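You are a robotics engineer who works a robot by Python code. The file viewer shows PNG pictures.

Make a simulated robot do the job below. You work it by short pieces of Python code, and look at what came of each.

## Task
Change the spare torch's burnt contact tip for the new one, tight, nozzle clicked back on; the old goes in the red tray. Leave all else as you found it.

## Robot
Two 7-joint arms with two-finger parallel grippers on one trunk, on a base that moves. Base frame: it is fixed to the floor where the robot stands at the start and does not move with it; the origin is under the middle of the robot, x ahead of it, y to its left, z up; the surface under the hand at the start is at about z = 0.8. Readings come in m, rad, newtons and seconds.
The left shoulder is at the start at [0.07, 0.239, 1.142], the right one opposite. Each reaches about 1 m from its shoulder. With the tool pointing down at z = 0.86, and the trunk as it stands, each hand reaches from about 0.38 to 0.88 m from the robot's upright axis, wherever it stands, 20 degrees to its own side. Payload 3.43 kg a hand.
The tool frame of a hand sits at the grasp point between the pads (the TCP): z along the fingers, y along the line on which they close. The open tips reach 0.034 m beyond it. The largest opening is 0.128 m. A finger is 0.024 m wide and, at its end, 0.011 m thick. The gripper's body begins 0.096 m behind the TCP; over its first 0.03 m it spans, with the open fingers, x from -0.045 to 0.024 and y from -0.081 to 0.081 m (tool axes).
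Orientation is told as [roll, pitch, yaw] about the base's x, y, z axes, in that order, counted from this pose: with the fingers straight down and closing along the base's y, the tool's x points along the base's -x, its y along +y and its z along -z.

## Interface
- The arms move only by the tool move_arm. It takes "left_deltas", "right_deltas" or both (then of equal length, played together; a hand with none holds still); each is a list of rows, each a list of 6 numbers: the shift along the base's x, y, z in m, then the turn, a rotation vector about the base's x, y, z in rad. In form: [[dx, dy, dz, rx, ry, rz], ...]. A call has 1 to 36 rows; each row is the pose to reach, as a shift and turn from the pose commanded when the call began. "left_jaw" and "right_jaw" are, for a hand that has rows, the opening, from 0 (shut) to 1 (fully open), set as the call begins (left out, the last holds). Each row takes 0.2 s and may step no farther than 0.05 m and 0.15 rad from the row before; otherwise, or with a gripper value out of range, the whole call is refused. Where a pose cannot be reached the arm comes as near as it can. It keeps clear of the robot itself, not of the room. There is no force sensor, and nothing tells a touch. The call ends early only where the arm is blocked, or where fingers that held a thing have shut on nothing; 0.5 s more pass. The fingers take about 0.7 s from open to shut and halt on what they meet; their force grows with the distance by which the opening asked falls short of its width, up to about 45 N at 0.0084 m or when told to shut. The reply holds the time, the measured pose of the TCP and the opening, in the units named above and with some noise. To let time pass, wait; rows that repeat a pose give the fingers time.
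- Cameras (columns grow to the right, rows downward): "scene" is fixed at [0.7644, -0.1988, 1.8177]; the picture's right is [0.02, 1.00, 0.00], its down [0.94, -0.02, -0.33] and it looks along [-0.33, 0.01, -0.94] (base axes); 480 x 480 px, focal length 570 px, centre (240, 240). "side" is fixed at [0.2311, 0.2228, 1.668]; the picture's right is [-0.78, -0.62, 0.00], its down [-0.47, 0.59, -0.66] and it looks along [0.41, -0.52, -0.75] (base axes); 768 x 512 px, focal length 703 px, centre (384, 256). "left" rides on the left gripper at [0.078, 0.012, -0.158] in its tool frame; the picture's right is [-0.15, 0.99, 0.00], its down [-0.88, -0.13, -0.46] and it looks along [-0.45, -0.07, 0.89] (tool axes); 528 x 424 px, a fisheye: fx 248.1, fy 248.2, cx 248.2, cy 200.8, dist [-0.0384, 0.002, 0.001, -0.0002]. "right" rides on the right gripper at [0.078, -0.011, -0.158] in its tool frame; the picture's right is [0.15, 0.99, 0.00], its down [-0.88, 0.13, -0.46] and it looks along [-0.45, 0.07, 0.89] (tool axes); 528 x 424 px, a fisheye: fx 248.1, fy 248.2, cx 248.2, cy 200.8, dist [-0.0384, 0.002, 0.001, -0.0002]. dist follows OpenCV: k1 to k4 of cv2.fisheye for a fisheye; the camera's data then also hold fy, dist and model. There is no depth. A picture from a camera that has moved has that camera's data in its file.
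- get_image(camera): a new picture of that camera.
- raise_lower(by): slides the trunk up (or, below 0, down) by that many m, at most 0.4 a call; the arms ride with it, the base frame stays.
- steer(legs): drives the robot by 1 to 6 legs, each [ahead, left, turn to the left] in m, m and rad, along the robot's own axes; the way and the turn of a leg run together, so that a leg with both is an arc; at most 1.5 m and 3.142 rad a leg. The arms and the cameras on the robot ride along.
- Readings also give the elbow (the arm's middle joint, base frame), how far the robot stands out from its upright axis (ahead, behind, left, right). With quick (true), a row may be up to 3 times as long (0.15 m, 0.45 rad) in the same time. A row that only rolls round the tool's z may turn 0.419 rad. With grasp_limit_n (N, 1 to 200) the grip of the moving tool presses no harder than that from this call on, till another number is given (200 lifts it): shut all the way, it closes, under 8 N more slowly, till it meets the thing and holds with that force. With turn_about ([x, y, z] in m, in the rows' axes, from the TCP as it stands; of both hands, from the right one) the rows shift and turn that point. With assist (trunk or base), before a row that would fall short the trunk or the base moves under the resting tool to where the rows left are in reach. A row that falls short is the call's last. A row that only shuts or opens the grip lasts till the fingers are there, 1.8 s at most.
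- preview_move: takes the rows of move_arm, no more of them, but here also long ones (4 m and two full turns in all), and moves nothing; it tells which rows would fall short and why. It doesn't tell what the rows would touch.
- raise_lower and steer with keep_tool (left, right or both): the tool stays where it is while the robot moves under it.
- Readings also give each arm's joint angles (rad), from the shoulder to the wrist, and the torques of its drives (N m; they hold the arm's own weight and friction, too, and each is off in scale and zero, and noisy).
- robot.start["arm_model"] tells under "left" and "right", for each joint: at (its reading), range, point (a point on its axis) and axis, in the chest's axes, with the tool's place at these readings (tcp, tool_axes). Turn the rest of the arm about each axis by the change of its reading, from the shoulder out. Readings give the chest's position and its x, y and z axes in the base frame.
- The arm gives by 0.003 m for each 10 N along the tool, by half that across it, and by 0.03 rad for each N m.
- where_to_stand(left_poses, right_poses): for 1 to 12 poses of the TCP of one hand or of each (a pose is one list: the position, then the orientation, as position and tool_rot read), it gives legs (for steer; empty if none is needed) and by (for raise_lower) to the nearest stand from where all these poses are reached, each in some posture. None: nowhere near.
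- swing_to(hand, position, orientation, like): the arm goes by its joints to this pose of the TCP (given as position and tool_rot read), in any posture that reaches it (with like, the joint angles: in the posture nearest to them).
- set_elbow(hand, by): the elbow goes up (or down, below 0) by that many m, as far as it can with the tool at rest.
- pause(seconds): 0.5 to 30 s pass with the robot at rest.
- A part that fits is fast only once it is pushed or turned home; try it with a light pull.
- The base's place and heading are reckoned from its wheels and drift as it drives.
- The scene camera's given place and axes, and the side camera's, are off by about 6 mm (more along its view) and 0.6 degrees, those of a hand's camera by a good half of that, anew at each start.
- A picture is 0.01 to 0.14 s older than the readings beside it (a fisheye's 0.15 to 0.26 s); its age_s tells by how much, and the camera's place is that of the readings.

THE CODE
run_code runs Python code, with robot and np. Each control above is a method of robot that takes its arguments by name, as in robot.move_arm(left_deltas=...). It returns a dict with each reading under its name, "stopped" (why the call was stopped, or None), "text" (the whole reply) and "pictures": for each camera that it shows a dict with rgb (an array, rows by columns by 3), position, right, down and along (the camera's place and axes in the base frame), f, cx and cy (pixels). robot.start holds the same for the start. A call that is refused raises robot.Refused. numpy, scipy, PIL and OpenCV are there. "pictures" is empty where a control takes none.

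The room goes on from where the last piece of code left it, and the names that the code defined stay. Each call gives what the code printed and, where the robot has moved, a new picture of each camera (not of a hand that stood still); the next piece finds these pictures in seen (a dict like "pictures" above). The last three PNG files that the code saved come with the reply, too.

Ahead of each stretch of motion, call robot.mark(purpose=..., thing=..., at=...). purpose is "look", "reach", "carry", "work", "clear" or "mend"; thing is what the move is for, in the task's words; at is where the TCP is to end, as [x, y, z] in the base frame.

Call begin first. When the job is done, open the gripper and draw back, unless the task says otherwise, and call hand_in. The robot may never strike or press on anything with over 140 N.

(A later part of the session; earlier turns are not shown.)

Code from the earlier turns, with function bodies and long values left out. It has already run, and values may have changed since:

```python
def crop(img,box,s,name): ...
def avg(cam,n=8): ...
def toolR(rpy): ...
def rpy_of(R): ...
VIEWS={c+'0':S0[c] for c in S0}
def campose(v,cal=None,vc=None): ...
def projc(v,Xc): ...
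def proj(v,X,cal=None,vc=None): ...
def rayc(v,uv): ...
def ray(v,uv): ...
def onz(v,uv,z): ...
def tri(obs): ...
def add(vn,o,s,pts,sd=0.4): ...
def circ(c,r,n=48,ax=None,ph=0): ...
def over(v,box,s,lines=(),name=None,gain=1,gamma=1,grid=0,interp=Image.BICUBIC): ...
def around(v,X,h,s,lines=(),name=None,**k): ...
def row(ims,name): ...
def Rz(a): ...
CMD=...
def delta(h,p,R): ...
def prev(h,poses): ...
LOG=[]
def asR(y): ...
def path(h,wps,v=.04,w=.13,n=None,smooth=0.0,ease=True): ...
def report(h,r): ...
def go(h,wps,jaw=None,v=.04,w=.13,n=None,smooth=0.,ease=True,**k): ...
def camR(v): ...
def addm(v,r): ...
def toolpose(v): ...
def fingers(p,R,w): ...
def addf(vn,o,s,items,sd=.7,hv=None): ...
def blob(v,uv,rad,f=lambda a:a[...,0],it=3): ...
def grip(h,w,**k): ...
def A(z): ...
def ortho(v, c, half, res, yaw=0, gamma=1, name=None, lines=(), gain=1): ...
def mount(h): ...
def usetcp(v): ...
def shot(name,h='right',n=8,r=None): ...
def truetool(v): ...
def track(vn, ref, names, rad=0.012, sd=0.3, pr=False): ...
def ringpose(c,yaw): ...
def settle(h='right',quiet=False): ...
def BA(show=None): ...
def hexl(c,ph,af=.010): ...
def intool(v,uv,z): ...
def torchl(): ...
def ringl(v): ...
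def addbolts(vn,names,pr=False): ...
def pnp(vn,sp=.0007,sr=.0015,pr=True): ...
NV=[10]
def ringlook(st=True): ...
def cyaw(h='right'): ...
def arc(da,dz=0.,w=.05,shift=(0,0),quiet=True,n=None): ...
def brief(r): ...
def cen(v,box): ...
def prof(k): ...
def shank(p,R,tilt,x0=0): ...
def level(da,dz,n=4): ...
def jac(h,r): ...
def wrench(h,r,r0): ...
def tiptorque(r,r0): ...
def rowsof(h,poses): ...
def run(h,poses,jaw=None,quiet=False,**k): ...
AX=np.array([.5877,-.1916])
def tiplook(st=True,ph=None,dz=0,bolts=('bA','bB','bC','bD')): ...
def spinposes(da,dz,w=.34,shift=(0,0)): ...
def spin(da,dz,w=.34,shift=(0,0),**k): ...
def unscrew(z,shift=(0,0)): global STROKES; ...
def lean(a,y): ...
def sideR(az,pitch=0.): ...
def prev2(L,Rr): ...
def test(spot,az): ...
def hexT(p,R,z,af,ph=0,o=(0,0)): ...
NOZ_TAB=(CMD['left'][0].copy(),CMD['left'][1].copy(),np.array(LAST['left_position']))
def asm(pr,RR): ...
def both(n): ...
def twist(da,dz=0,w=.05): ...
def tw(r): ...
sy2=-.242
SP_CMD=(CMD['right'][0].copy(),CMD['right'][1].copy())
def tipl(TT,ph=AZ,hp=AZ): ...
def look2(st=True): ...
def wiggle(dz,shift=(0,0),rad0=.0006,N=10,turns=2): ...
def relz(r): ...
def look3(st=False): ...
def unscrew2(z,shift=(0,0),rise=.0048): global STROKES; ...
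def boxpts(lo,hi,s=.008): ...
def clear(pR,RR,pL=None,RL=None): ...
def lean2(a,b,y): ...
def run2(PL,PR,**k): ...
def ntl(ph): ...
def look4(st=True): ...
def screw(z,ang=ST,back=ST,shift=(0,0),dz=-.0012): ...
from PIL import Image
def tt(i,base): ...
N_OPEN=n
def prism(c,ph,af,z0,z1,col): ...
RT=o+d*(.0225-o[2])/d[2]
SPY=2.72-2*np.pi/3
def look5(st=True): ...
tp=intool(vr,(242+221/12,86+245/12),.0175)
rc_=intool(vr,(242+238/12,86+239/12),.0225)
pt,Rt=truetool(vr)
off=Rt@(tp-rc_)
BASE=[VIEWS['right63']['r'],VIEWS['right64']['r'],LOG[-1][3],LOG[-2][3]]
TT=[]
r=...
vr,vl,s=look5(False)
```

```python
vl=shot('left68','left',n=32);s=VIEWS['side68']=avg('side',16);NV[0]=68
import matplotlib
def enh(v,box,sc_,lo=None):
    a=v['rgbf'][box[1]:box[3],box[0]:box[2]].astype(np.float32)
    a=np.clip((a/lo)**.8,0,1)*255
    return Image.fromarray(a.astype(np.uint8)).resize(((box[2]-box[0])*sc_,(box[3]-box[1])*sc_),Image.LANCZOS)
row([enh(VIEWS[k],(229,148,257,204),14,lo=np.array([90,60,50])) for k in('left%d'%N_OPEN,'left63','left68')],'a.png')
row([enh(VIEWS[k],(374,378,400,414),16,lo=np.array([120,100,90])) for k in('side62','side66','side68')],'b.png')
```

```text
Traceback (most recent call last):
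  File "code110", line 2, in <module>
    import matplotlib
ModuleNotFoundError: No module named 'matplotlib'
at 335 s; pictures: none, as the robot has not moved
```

```python
def enh(v,box,sc_,lo=None):
    a=v['rgbf'][box[1]:box[3],box[0]:box[2]].astype(np.float32)
    a=np.clip((a/lo)**.8,0,1)*255
    return Image.fromarray(a.astype(np.uint8)).resize(((box[2]-box[0])*sc_,(box[3]-box[1])*sc_),Image.LANCZOS)
row([enh(VIEWS[k],(229,148,257,204),14,lo=np.array([90,60,50])) for k in('left%d'%N_OPEN,'left63','left68')],'a.png')
row([enh(VIEWS[k],(374,378,400,414),16,lo=np.array([120,100,90])) for k in('side62','side66','side68')],'b.png')
```

```text
at 335 s; pictures: a.png, b.png
```

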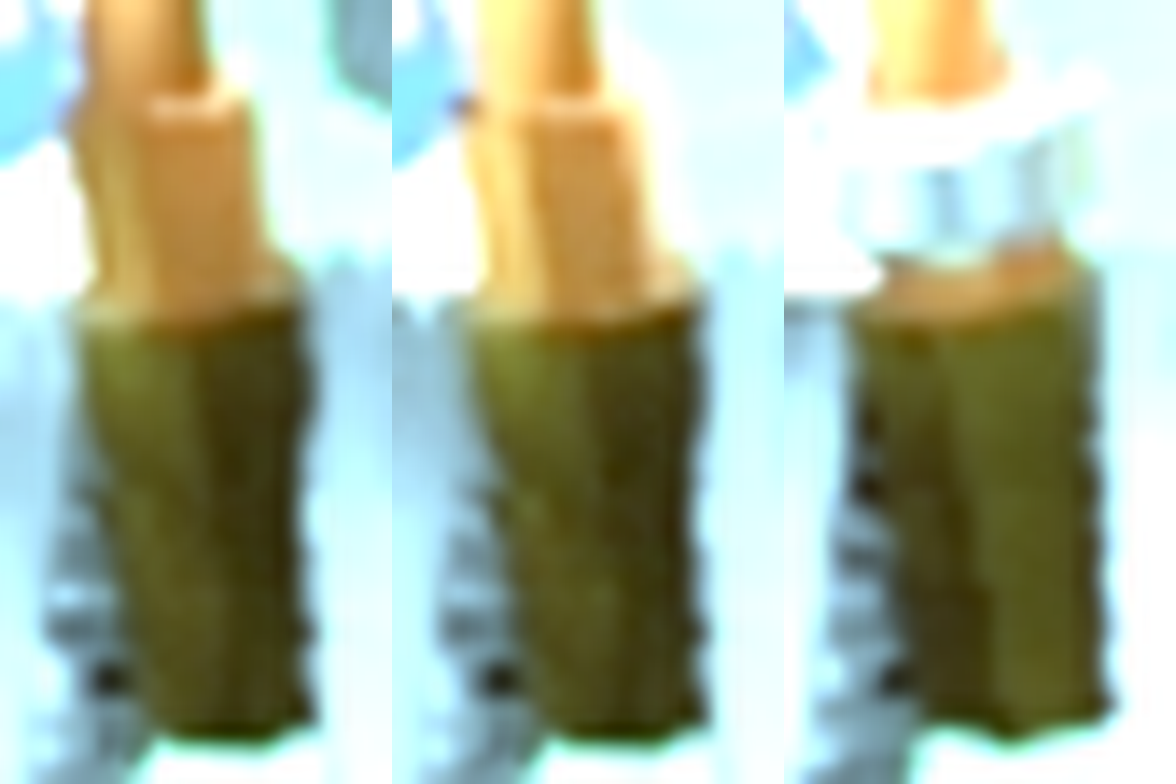

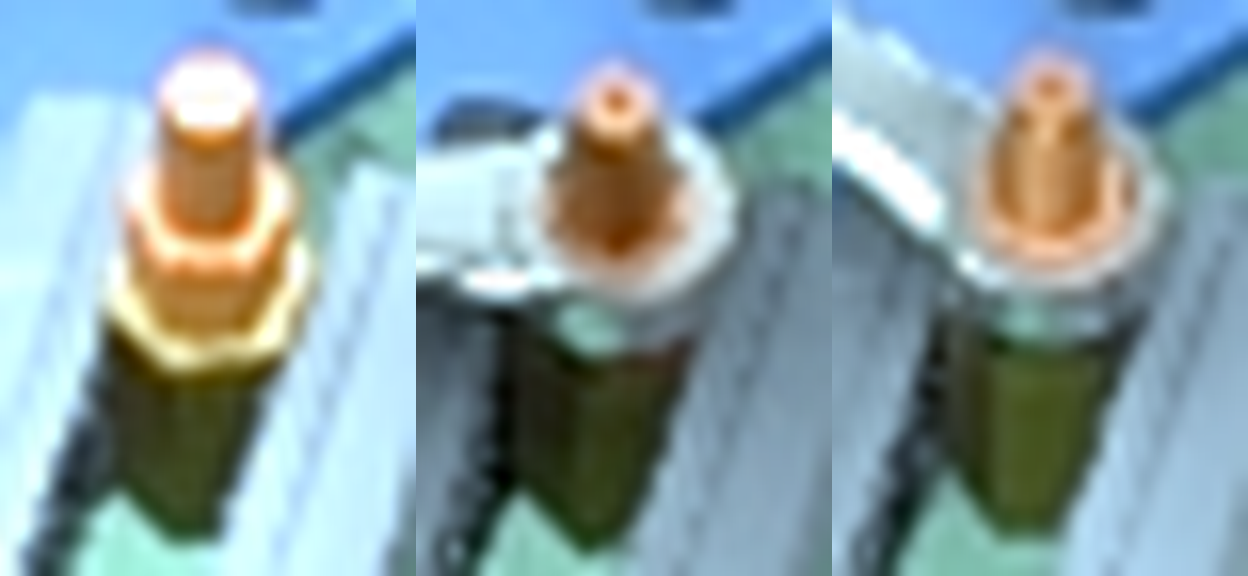

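```python
import linecache
def arcposes(da,n):
    p,R=CMD['right'];c=p+R@RT
    return [(c-(Rz(da*i/n)@R)@RT,Rz(da*i/n)@R) for i in range(1,n+1)]
PR=arcposes(.27,3)
robot.mark(purpose='mend',thing='tip holder in the left grip',at=[float(x) for x in PR[-1][0]])
r=run2([tuple(CMD['left'])]*3,PR,grasp_limit_n=200);brief(r);tiptorque(r,BASE)
vr,vl,s=look5(False)
row([enh(VIEWS[k],(229,148,257,204),14,lo=np.array([90,60,50])) for k in('left63','left68','left%d'%NV[0])],'b.png')
```

```text
left t 336.3 stop None pos [0.4796, -0.0893, 0.9388] rot [-2.491, 1.568, -0.549] err mm [-0.6 -1.7  1.6] mrad [-1. -2.  0.] w 0.0121 
   q [0.435, 0.452, -0.855, 2.262, -2.386, 0.524, -0.024] tau [20.94, 3.37, 6.6, 8.98, 0.08, -0.86, 0.02] chest [0.0049, -0.0006, 1.1424]
right t 336.3 stop None pos [0.5451, -0.0882, 0.9851] rot [0.002, 0.0, 0.292] err mm [-1.   2.3  0.4] mrad [ 2.  1. -4.] w 0.0098 
   q [1.726, 0.499, -1.55, 1.911, -1.414, 1.613, -2.018] tau [29.99, -1.2, 9.75, -0.18, -0.03, 0.08, -0.08] chest [0.0049, -0.0006, 1.1424]
yaw 0.296 ring err [-1.   2.5  0.4] tcp err(tool) [ 0.3  2.5 -0.4] mrad [ 2.  1. -4.] w 0.0098 tau [29.99, -1.2, 9.75, -0.18, -0.03, 0.08, -0.08]
   F tool [ 0.   1.2 -1.2] Mz -0.02  tip torque 0.05
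yaw 0.296 ring err [-1.   2.5  0.4] tcp err(tool) [ 0.3  2.5 -0.4] mrad [ 2.  1. -4.] w 0.0098 tau [29.99, -1.2, 9.75, -0.18, -0.03, 0.08, -0.08]
L [0.4796, -0.0893, 0.9388] 0.0121 69
at 336 s; pictures: scene, right, side, a.png, b.png
```

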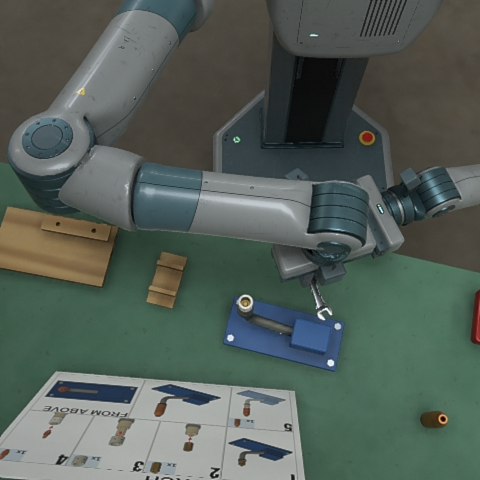

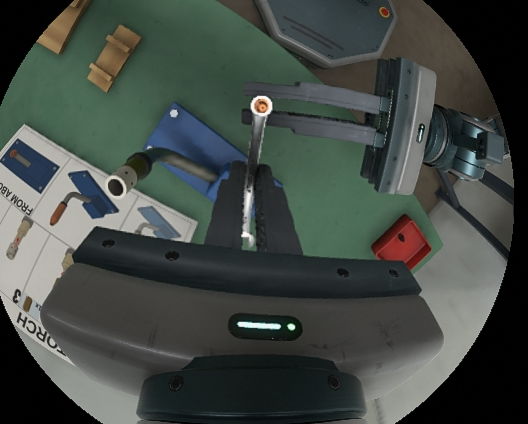

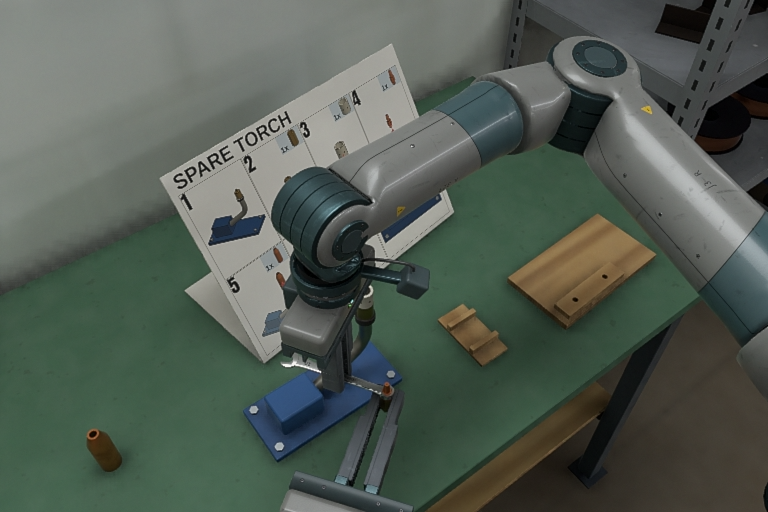

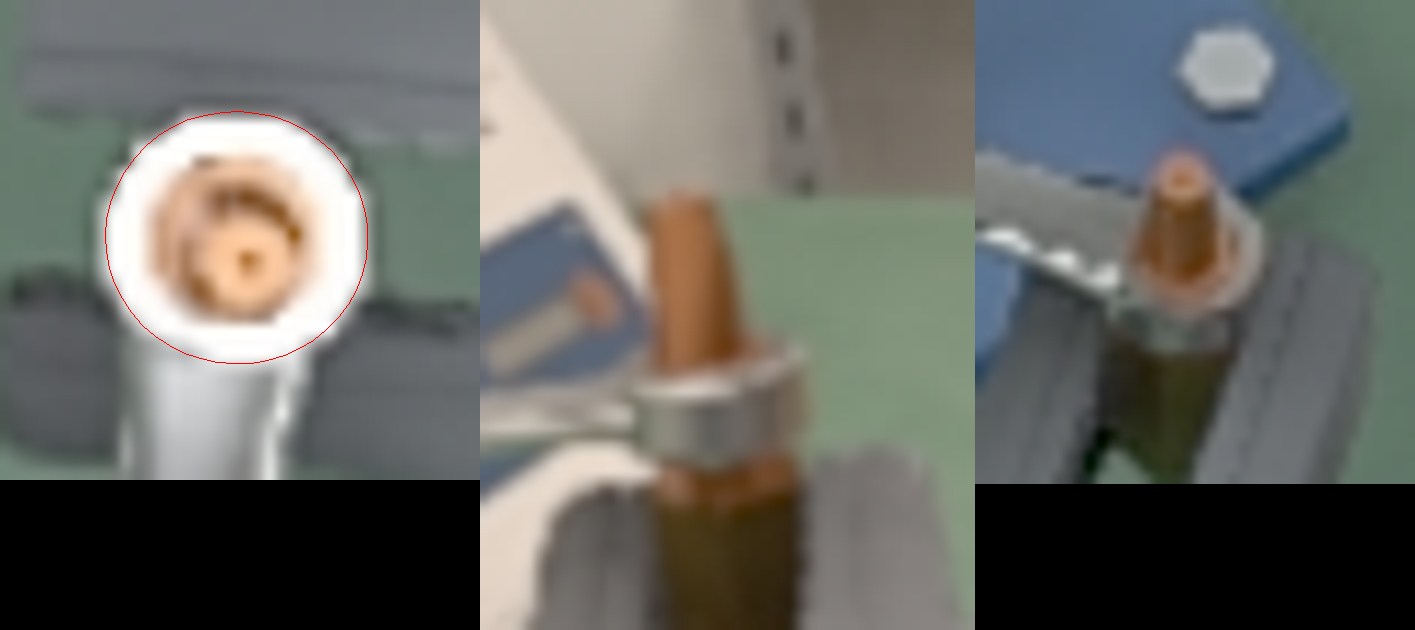

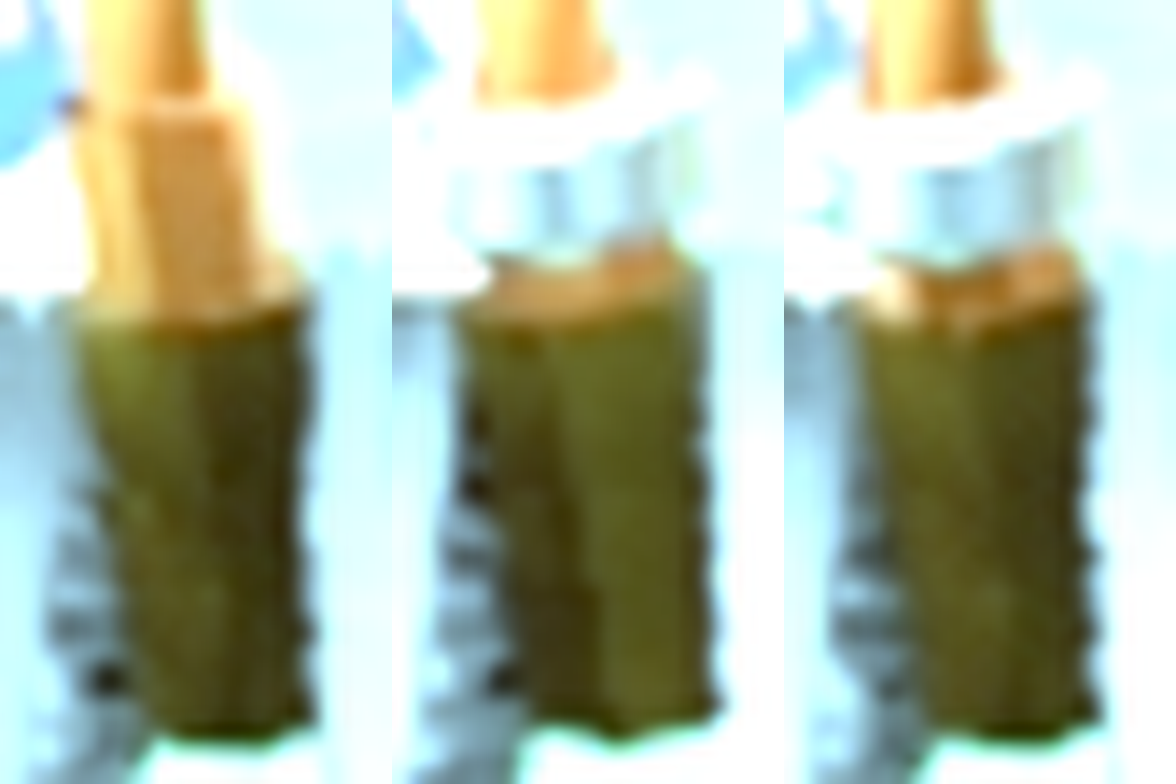

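```python
BASE2=[LAST]
robot.mark(purpose='work',thing='new contact tip, with the spanner',at=[float(x) for x in ringpose(CMD['right'][0]+CMD['right'][1]@RT,.06)[0]])
for i in range(4):
    e,er,r=arc(-.15 if i==0 else -.045,w=.076);T=tiptorque(r,BASE2+BASE[-1:]);TT.append((cyaw(),T));print('    left',r['left_gripper_width'],r['left_position'])
    NV[0]+=1;shot('left%d'%NV[0],'left',n=16)
    if abs(T)>.70 or r['left_gripper_width']>.0124 or r['stopped']: break
row([enh(VIEWS['left%d'%k],(229,148,257,204),10,lo=np.array([90,60,50])) for k in range(69,NV[0]+1)],'b.png')
```

```text
yaw 0.146 ring err [-1.5  2.4  0.7] tcp err(tool) [ 1.2  2.8 -0.8] mrad [7. 0. 5.] w 0.0098 tau [30.4, -0.1, 9.34, -0.31, 0.03, 0.62, 0.48]
   F tool [ 2.  -0.7 -1.4] Mz -0.59  tip torque -0.64
    left 0.0124 [0.479, -0.0891, 0.9387]
yaw 0.101 ring err [-1.9  2.4  0. ] tcp err(tool) [1.6 2.9 0. ] mrad [1. 0. 6.] w 0.0098 tau [30.4, -0.21, 9.28, -0.52, 0.2, 0.87, 0.3]
   F tool [ 0.7 -0.7 -2.1] Mz -0.41  tip torque -0.46
    left 0.0125 [0.4789, -0.0892, 0.9383]
at 338 s; pictures: scene, right, left, side, b.png
```

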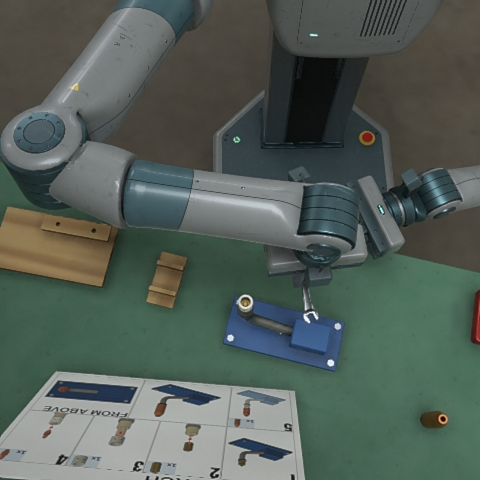

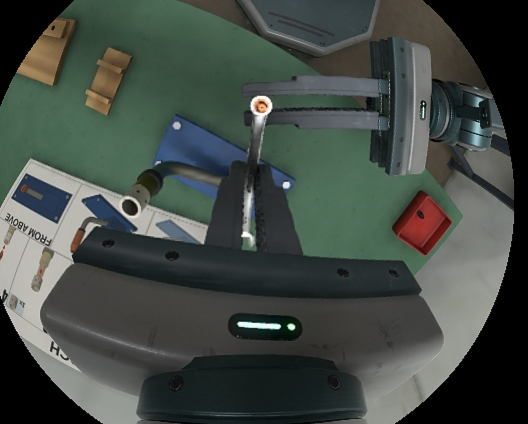

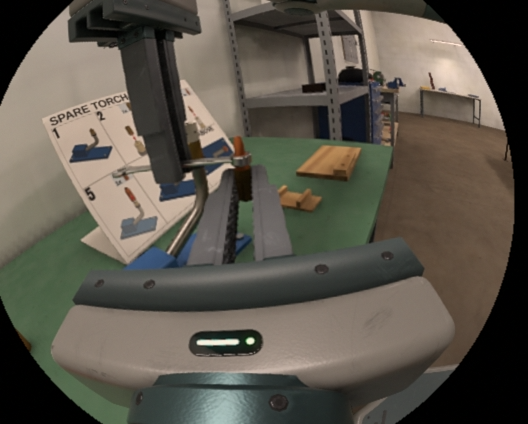

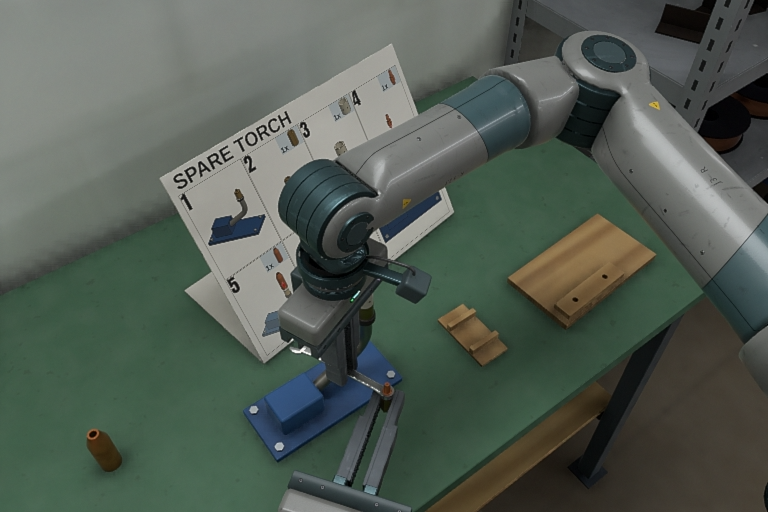

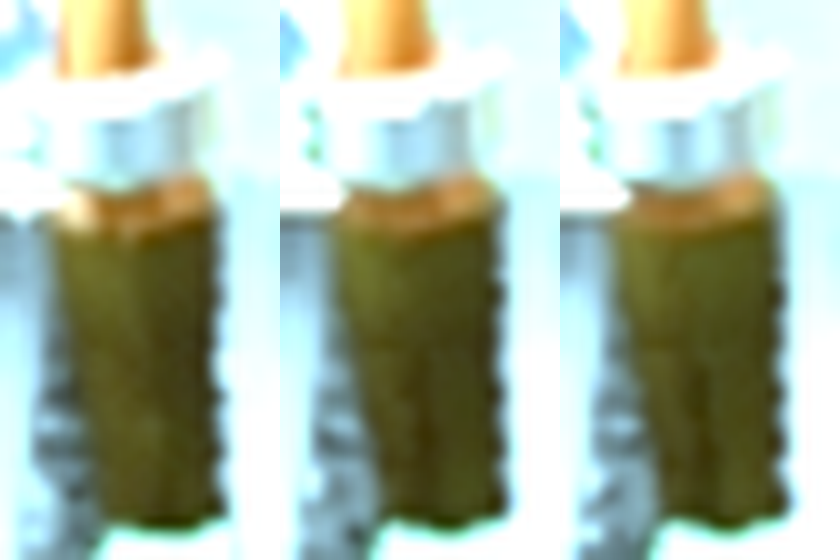

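```python
PR=arcposes(.19,2);p_,R_=PR[-1]
PR+=[(p_+[0,0,dz],R_) for dz in (.002,.008,.018,.030)]
robot.mark(purpose='clear',thing='spanner off the new contact tip',at=[float(x) for x in PR[-1][0]])
r=run('right',PR,quiet=True)
vr,vl,s=look5(False);vl=shot('left%d'%NV[0],'left',n=32);s=VIEWS['side%d'%NV[0]]=avg('side',12)
row([enh(VIEWS[k],(229,148,257,204),14,lo=np.array([130,80,60])) for k in('left63','left%d'%NV[0])],'b.png')
```

```text
yaw 0.291 ring err [-1.1  2.1  0.3] tcp err(tool) [ 0.4  2.1 -0.1] mrad [ 1.  3. -4.] w 0.0098 tau [30.6, -1.48, 10.07, -0.87, -0.03, 0.08, -0.16]
L [0.4793, -0.0876, 0.9386] 0.0122 72
at 340 s; pictures: scene, right, left, side, a.png, b.png
```

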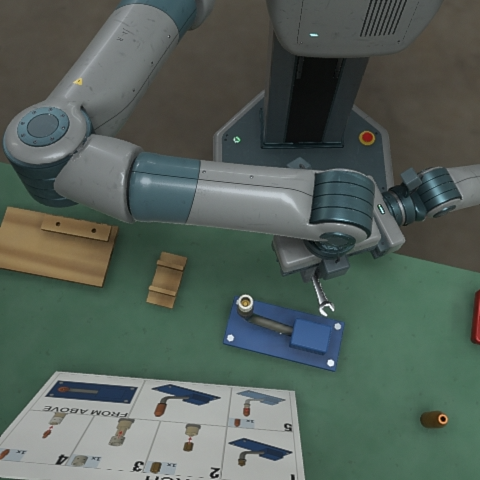

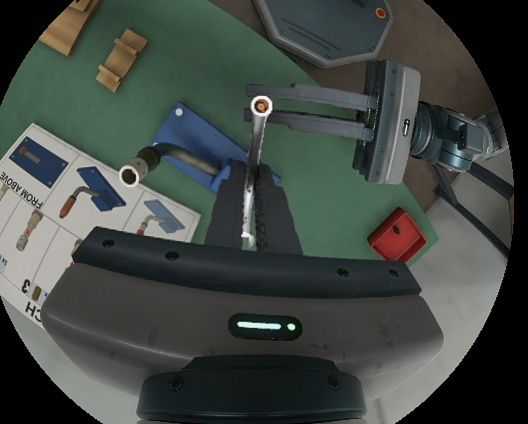

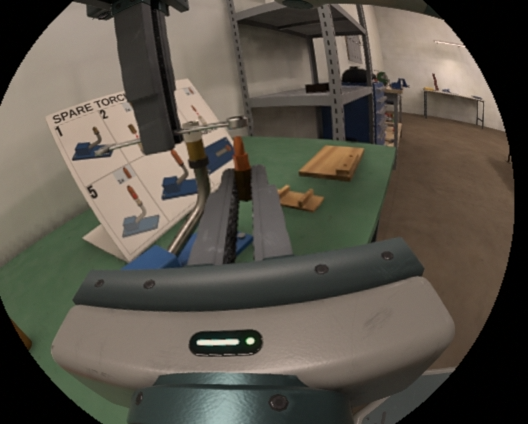

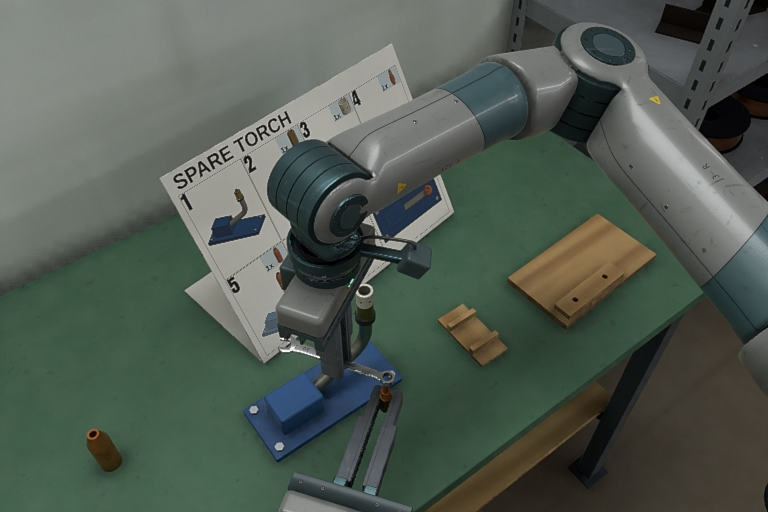

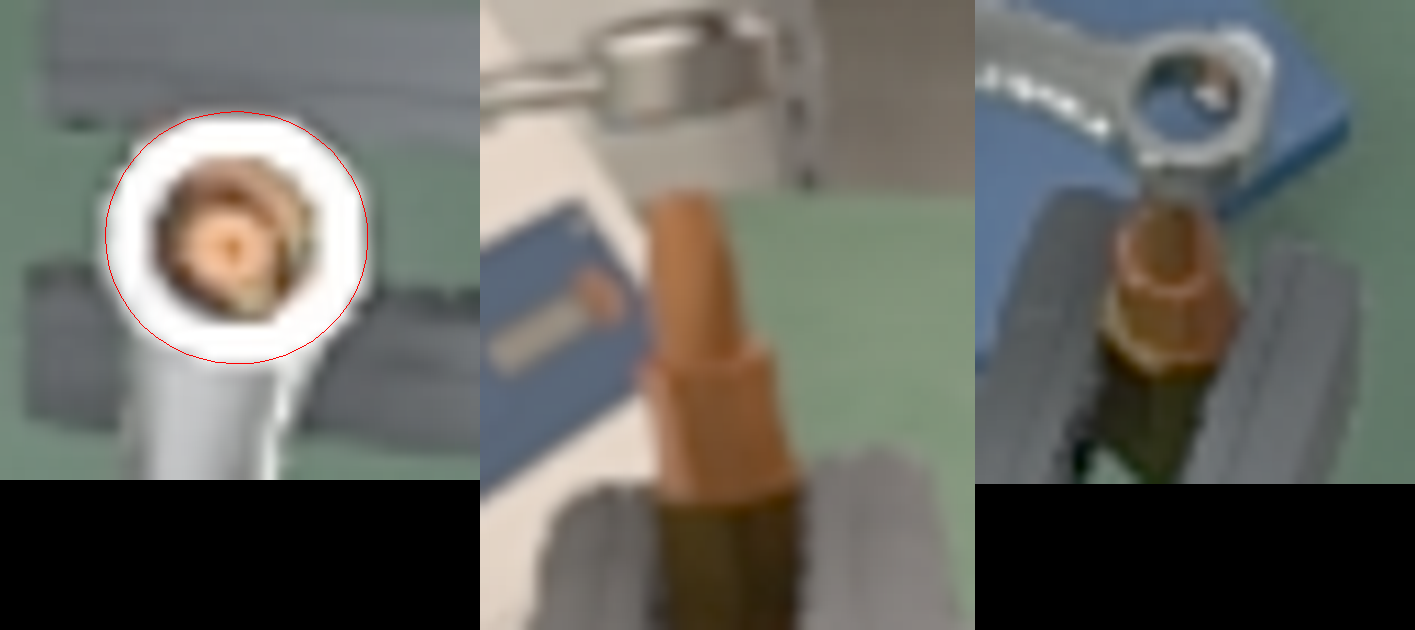

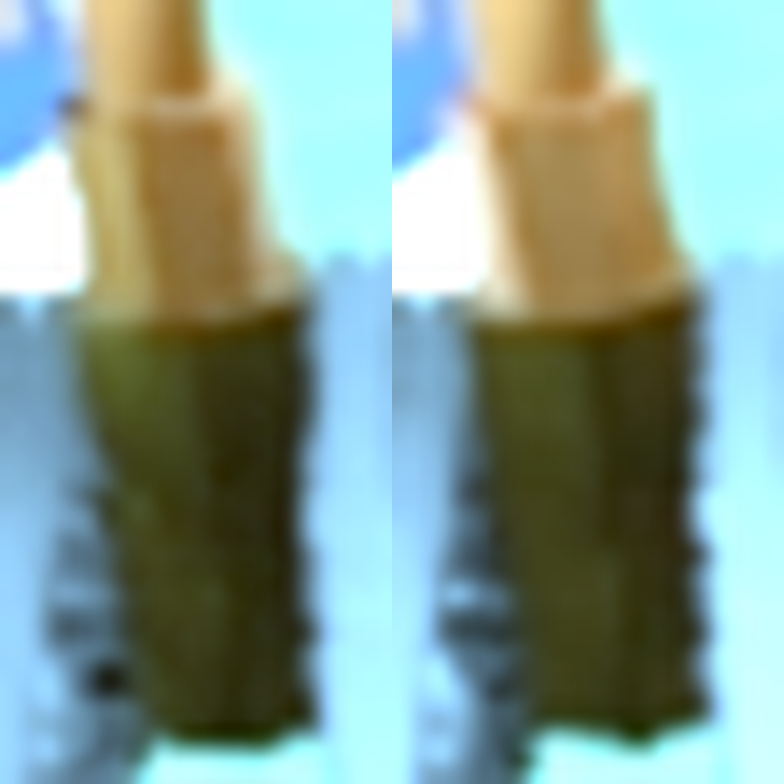

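```python
pe=SP_CMD[0]+[0,0,.0007]
robot.mark(purpose='carry',thing='spanner',at=[float(x) for x in pe])
cc=CMD['right'][0]+CMD['right'][1]@RT
wps=[ringpose([cc[0]-.002,cc[1]-.006,1.018],.27),ringpose([.465,-.24,1.02],0.0),ringpose([.452,-.298,.98],-.17),(SP_CMD[0]+[0,0,.06],sy2),(SP_CMD[0]+[0,0,.025],sy2)]
P=path('right',wps,v=.04,w=.10,smooth=.6)+[(pe+[0,0,dz],SP_CMD[1]) for dz in(.012,.004,0)]
ds=[]
for p_,R_ in P:
    pts=np.array([p_+R_@(RT+[-t,0,.007]) for t in np.linspace(0,.135,28)])
    ds.append(np.hypot(np.maximum(np.linalg.norm(pts[:,:2]-AX,axis=1)-.011,0),np.maximum(pts[:,2]-.98,0)).min())
print(np.round(ds,3));assert min(ds)>.02
r=run('right',P)
n=NV[0]=NV[0]+1;vr=shot('right%d'%n);s=VIEWS['side%d'%n]=avg('side',3)
row([over(vr,(237,79,287,129),10,ringl(vr)[:2],gamma=.7),over(s,(430,285,525,375),5),over(VIEWS['side62'],(430,285,525,375),5)],'a.png')
```

```text
[0.091 0.075 0.046 0.032 0.038 0.065 0.097 0.121 0.135 0.146 0.15  0.151 0.151 0.151 0.151]
right t 343.9 stop None pos [0.5024, -0.3366, 0.8438] rot [0.004, 0.002, -0.245] err mm [-2.7  1.5  0.9] mrad [ 4.  1. -3.] w 0.0098 
   q [1.534, 1.086, -1.703, 2.098, -1.67, 1.433, -1.874] tau [22.71, -0.55, 9.86, 1.42, -0.07, 0.02, -0.05] chest [0.0029, -0.0016, 1.1436]
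at 344 s; pictures: scene, right, left, side, a.png
```

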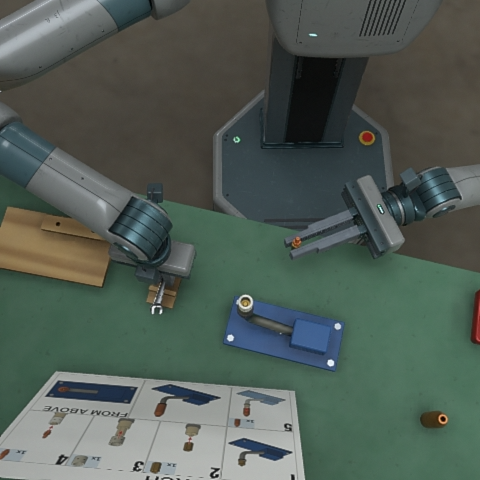

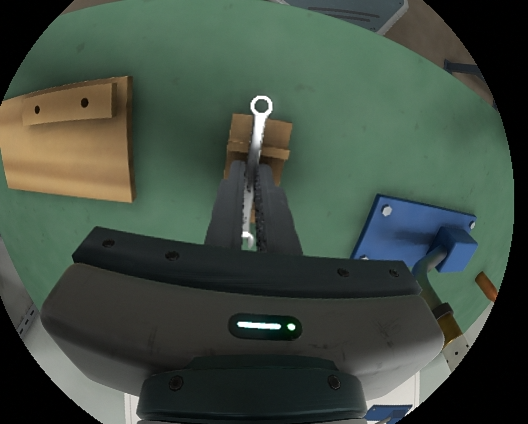

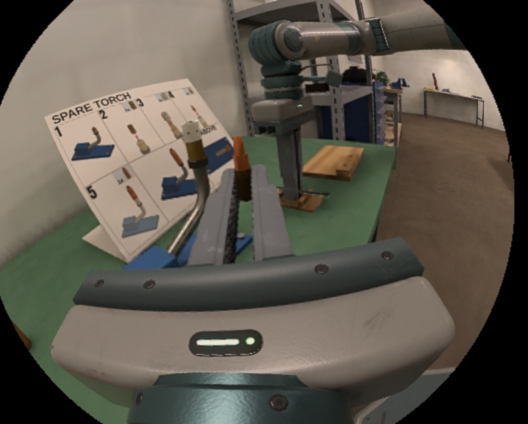

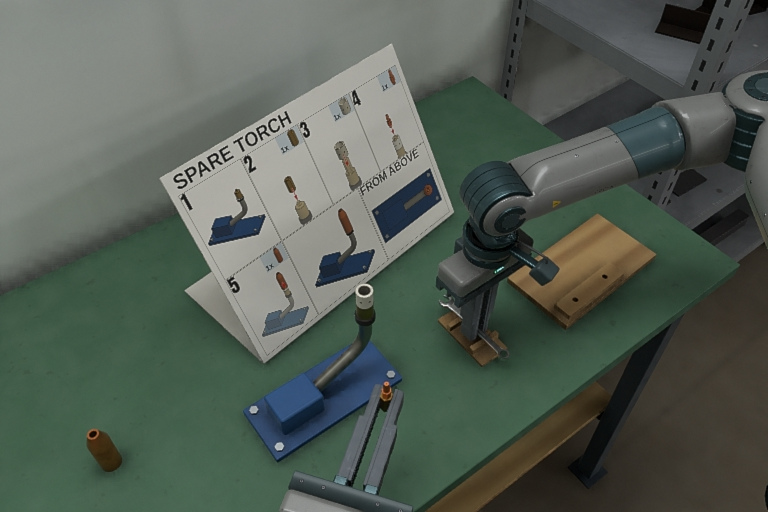

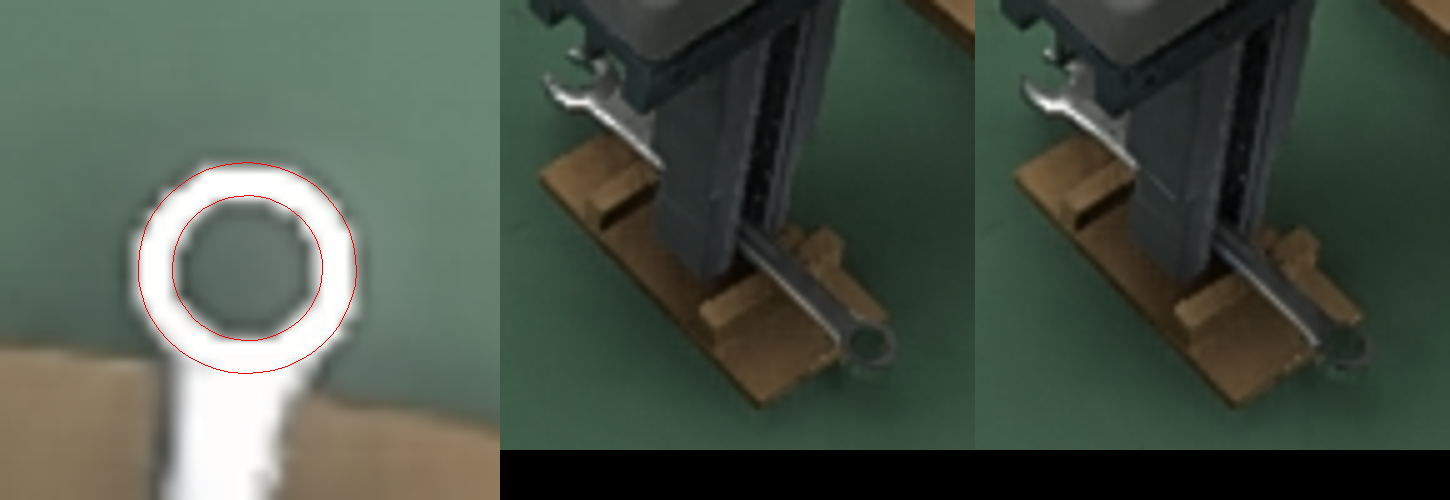

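```python
robot.mark(purpose='clear',thing='spanner',at=[float(x) for x in pe+[0,0,.05]])
grip('right',.030,quiet=True)
tg=np.array([.4868,-.1072,.9925])
robot.mark(purpose='reach',thing='new contact tip in its holder',at=[float(x) for x in tg])
P=path('right',[(pe+[0,0,.06],sy2),([.495,-.25,1.0],-.05),(tg+[0,-.02,.055],.25),(tg+[0,0,.032],.30)],v=.04,w=.12,smooth=.5)+[(tg+[0,0,dz],asR(.30)) for dz in(.018,.007,0)]
r=run('right',P)
def look6(st=False):
    if st: settle(quiet=True)
    tw(LAST);n=NV[0]=NV[0]+1;vl=shot('left%d'%n,'left');vr=shot('right%d'%n);print('relz',relz(LAST),n)
    p,R=truetool(vr);ax=[(np.array([p+R@[0,0,.013],p+R@[0,0,.064]]),(0,255,255))]
    row([over(vr,(222,145,280,200),11,ax,gamma=.6),over(vl,(195,125,290,205),8,gamma=.6)],'a.png');return vr,vl
vr,vl=look6()
```

```text
right t 348.5 stop None pos [0.4858, -0.1051, 0.993] rot [-0.003, 0.004, 0.296] err mm [-1.   2.1  0.5] mrad [-4.  3. -4.] w 0.03 
   q [1.754, 0.56, -1.536, 2.105, -1.372, 1.609, -1.887] tau [27.45, -0.82, 9.4, -0.19, -0.09, -0.05, -0.11] chest [0.0028, -0.0007, 1.1429]
yaw 0.300 r [-1.   2.1  0.5] [-4.  3. -4.] 0.03 l [-1.6 -0.1  0.4] [-2. -1.  1.] 0.0121 tau7 -0.11 L [10.35, -0.07, -0.65, 0.26] None
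relz 0.055400000000000005 74
at 349 s; pictures: scene, right, left, side, a.png
```

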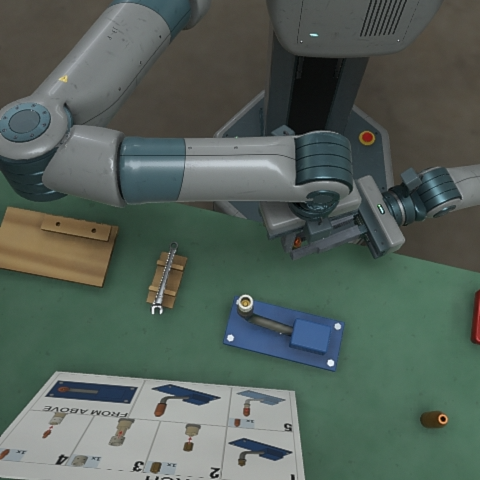

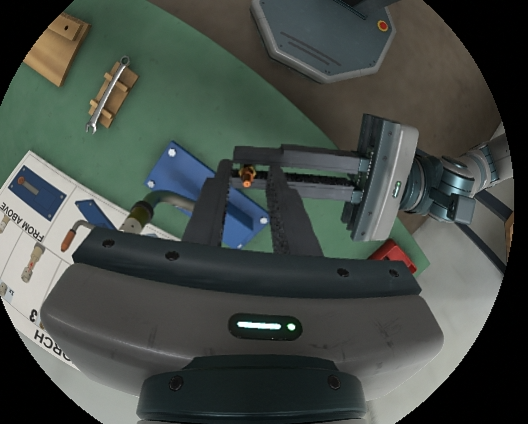

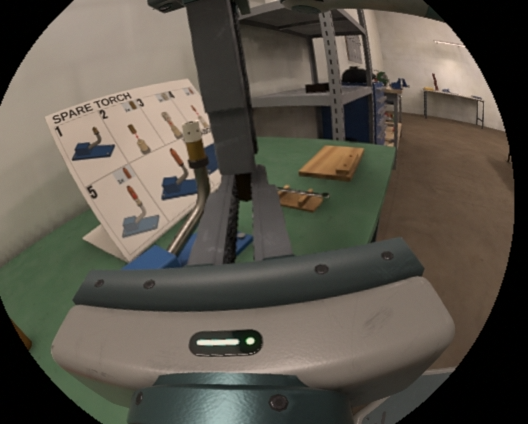

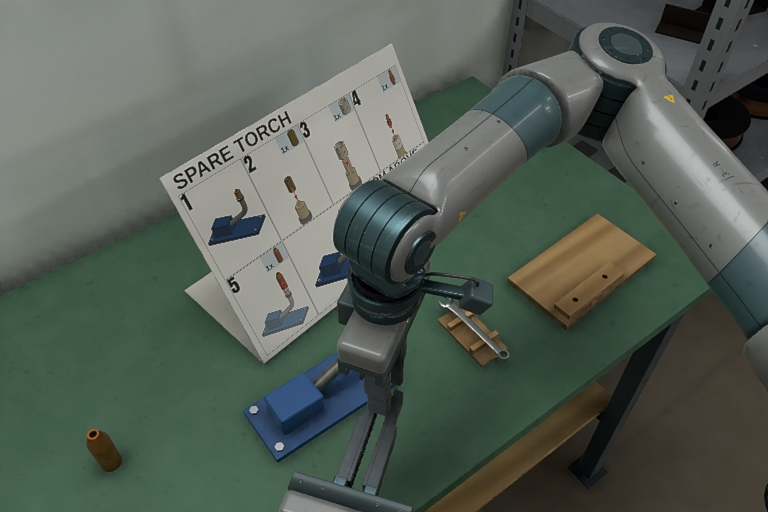

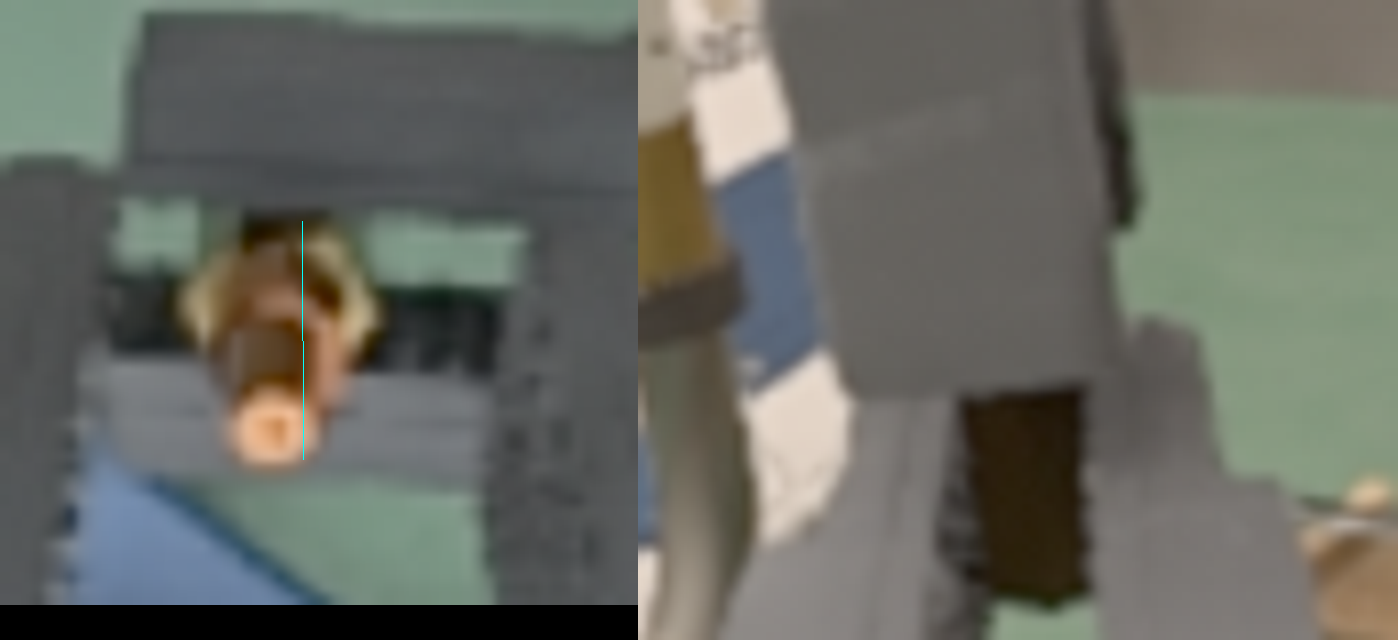

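```python
a=intool(vr,(222+277/11,145+428/11),.0154);b=intool(vr,(222+283/11,145+307/11),.0404);print(a,b)
for k in ('right58','right59','right60'):
    if k in VIEWS: print(k,relz(VIEWS[k]['r']),VIEWS[k]['r']['right_tool_rot'])
print(intool(VIEWS['right58'],(228+263/12,145+495/12),.0115),intool(VIEWS['right60'],(228+263/12,145+478/12),.0135))
row([over(vr,(235,160,265,192),18,[(hexT(*truetool(vr),.0404,.013,ph=np.pi/2,o=b[:2]),(255,255,0)),(hexT(*truetool(vr),.030,.010,ph=0,o=(a[:2]*.4+b[:2]*.6)),(0,255,255))],gamma=.6),over(vr,(235,160,265,192),18,gamma=.6)],'a.png')
```

```text
[ 0.0011 -0.002   0.0154] [ 0.0008 -0.0017  0.0404]
right58 0.05070000000000008 [-0.001, -0.002, 2.0]
right59 0.05230000000000001 [-0.005, 0.0, -1.644]
right60 0.053100000000000036 [0.002, -0.005, 2.798]
[0.0011 0.0001 0.0115] [0.0014 0.0001 0.0135]
at 349 s; pictures: a.png
```

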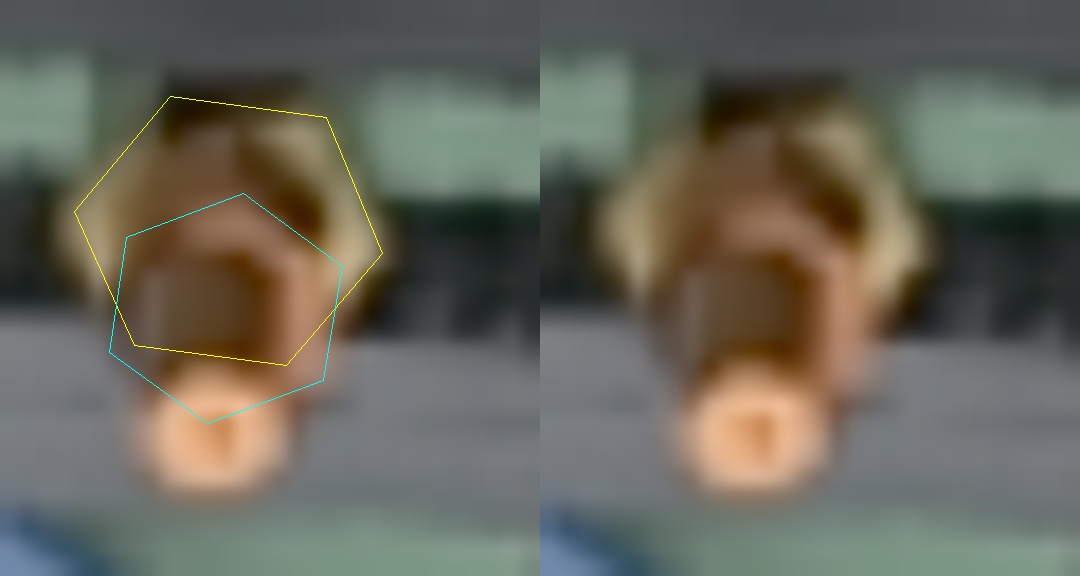

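```python
p_,R_=CMD['right'];tg=p_+R_@[.0005,-.0019,.003]
robot.mark(purpose='reach',thing='new contact tip in its holder',at=[float(x) for x in tg])
run('right',[(tg,R_)],jaw=.018,quiet=True);tw(LAST)
grip('right',0.0,quiet=True)
vr,vl=look6()
print(NOZ_TAB)
for h,p_,R_,r in LOG:
    if h=='left': print(np.round(p_,3),np.round(rpy_of(R_),2),r['left_joint angles'],r['left_elbow'])
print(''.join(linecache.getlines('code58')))
```

```text
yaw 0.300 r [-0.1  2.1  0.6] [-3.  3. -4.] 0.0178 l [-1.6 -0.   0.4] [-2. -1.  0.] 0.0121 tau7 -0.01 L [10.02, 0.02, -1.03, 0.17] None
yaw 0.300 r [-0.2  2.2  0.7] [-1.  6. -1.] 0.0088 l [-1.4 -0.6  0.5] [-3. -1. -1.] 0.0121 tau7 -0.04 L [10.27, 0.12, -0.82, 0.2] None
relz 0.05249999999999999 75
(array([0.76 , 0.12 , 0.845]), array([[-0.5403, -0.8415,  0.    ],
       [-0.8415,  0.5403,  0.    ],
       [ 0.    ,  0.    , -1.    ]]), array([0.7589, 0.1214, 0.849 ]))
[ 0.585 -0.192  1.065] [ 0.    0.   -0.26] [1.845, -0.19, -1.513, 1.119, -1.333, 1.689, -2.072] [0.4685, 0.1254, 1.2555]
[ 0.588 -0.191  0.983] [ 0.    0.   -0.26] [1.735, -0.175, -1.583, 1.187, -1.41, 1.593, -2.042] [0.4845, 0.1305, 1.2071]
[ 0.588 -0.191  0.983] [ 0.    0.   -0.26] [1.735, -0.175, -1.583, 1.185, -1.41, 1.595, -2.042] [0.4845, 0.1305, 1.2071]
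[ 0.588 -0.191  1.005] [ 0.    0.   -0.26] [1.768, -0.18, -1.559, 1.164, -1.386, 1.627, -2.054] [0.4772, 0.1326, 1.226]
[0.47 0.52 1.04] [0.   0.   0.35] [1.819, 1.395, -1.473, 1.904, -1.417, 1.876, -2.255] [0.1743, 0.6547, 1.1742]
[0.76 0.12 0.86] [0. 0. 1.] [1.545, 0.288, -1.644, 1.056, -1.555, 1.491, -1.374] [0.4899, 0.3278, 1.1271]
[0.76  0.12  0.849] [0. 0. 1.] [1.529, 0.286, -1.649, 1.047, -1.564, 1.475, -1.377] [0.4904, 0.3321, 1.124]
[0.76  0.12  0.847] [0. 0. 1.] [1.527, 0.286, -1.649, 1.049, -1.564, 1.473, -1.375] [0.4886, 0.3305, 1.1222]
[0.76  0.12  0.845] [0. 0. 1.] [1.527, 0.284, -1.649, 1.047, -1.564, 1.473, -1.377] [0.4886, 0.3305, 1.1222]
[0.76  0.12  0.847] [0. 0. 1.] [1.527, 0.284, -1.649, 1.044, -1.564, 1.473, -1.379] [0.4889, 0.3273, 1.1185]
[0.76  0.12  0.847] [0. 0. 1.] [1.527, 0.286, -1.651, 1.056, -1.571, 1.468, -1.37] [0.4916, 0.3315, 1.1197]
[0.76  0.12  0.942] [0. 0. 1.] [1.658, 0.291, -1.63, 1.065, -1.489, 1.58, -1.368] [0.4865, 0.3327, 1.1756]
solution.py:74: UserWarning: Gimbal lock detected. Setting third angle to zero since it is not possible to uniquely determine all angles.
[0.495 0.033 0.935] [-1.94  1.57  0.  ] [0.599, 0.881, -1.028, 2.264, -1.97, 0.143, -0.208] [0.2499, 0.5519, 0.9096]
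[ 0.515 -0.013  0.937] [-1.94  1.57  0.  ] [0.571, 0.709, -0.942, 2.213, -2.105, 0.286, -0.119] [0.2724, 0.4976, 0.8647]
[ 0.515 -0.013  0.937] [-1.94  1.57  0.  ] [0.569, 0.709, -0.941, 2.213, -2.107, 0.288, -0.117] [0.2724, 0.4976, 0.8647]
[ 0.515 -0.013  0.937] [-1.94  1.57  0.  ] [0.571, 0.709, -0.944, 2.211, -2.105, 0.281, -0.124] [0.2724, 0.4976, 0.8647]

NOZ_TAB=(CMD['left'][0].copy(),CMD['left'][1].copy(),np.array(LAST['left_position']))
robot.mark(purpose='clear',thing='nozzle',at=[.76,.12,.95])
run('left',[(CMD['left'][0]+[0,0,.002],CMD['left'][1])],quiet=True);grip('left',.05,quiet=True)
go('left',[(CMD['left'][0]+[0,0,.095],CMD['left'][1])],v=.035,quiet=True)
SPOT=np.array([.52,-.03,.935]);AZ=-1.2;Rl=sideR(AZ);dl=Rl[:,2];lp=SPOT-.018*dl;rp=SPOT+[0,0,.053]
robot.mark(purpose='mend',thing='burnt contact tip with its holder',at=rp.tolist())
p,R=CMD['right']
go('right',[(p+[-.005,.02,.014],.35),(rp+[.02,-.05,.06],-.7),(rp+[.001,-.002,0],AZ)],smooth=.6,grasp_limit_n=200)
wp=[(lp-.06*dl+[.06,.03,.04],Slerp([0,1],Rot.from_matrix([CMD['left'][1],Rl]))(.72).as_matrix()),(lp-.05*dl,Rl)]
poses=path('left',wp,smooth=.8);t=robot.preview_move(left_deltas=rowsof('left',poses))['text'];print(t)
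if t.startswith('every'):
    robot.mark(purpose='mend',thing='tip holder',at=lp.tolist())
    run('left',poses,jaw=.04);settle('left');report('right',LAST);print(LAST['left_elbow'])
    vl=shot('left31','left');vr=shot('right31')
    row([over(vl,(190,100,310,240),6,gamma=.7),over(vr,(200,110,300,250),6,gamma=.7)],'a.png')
at 350 s; pictures: scene, right, left, side, a.png
```

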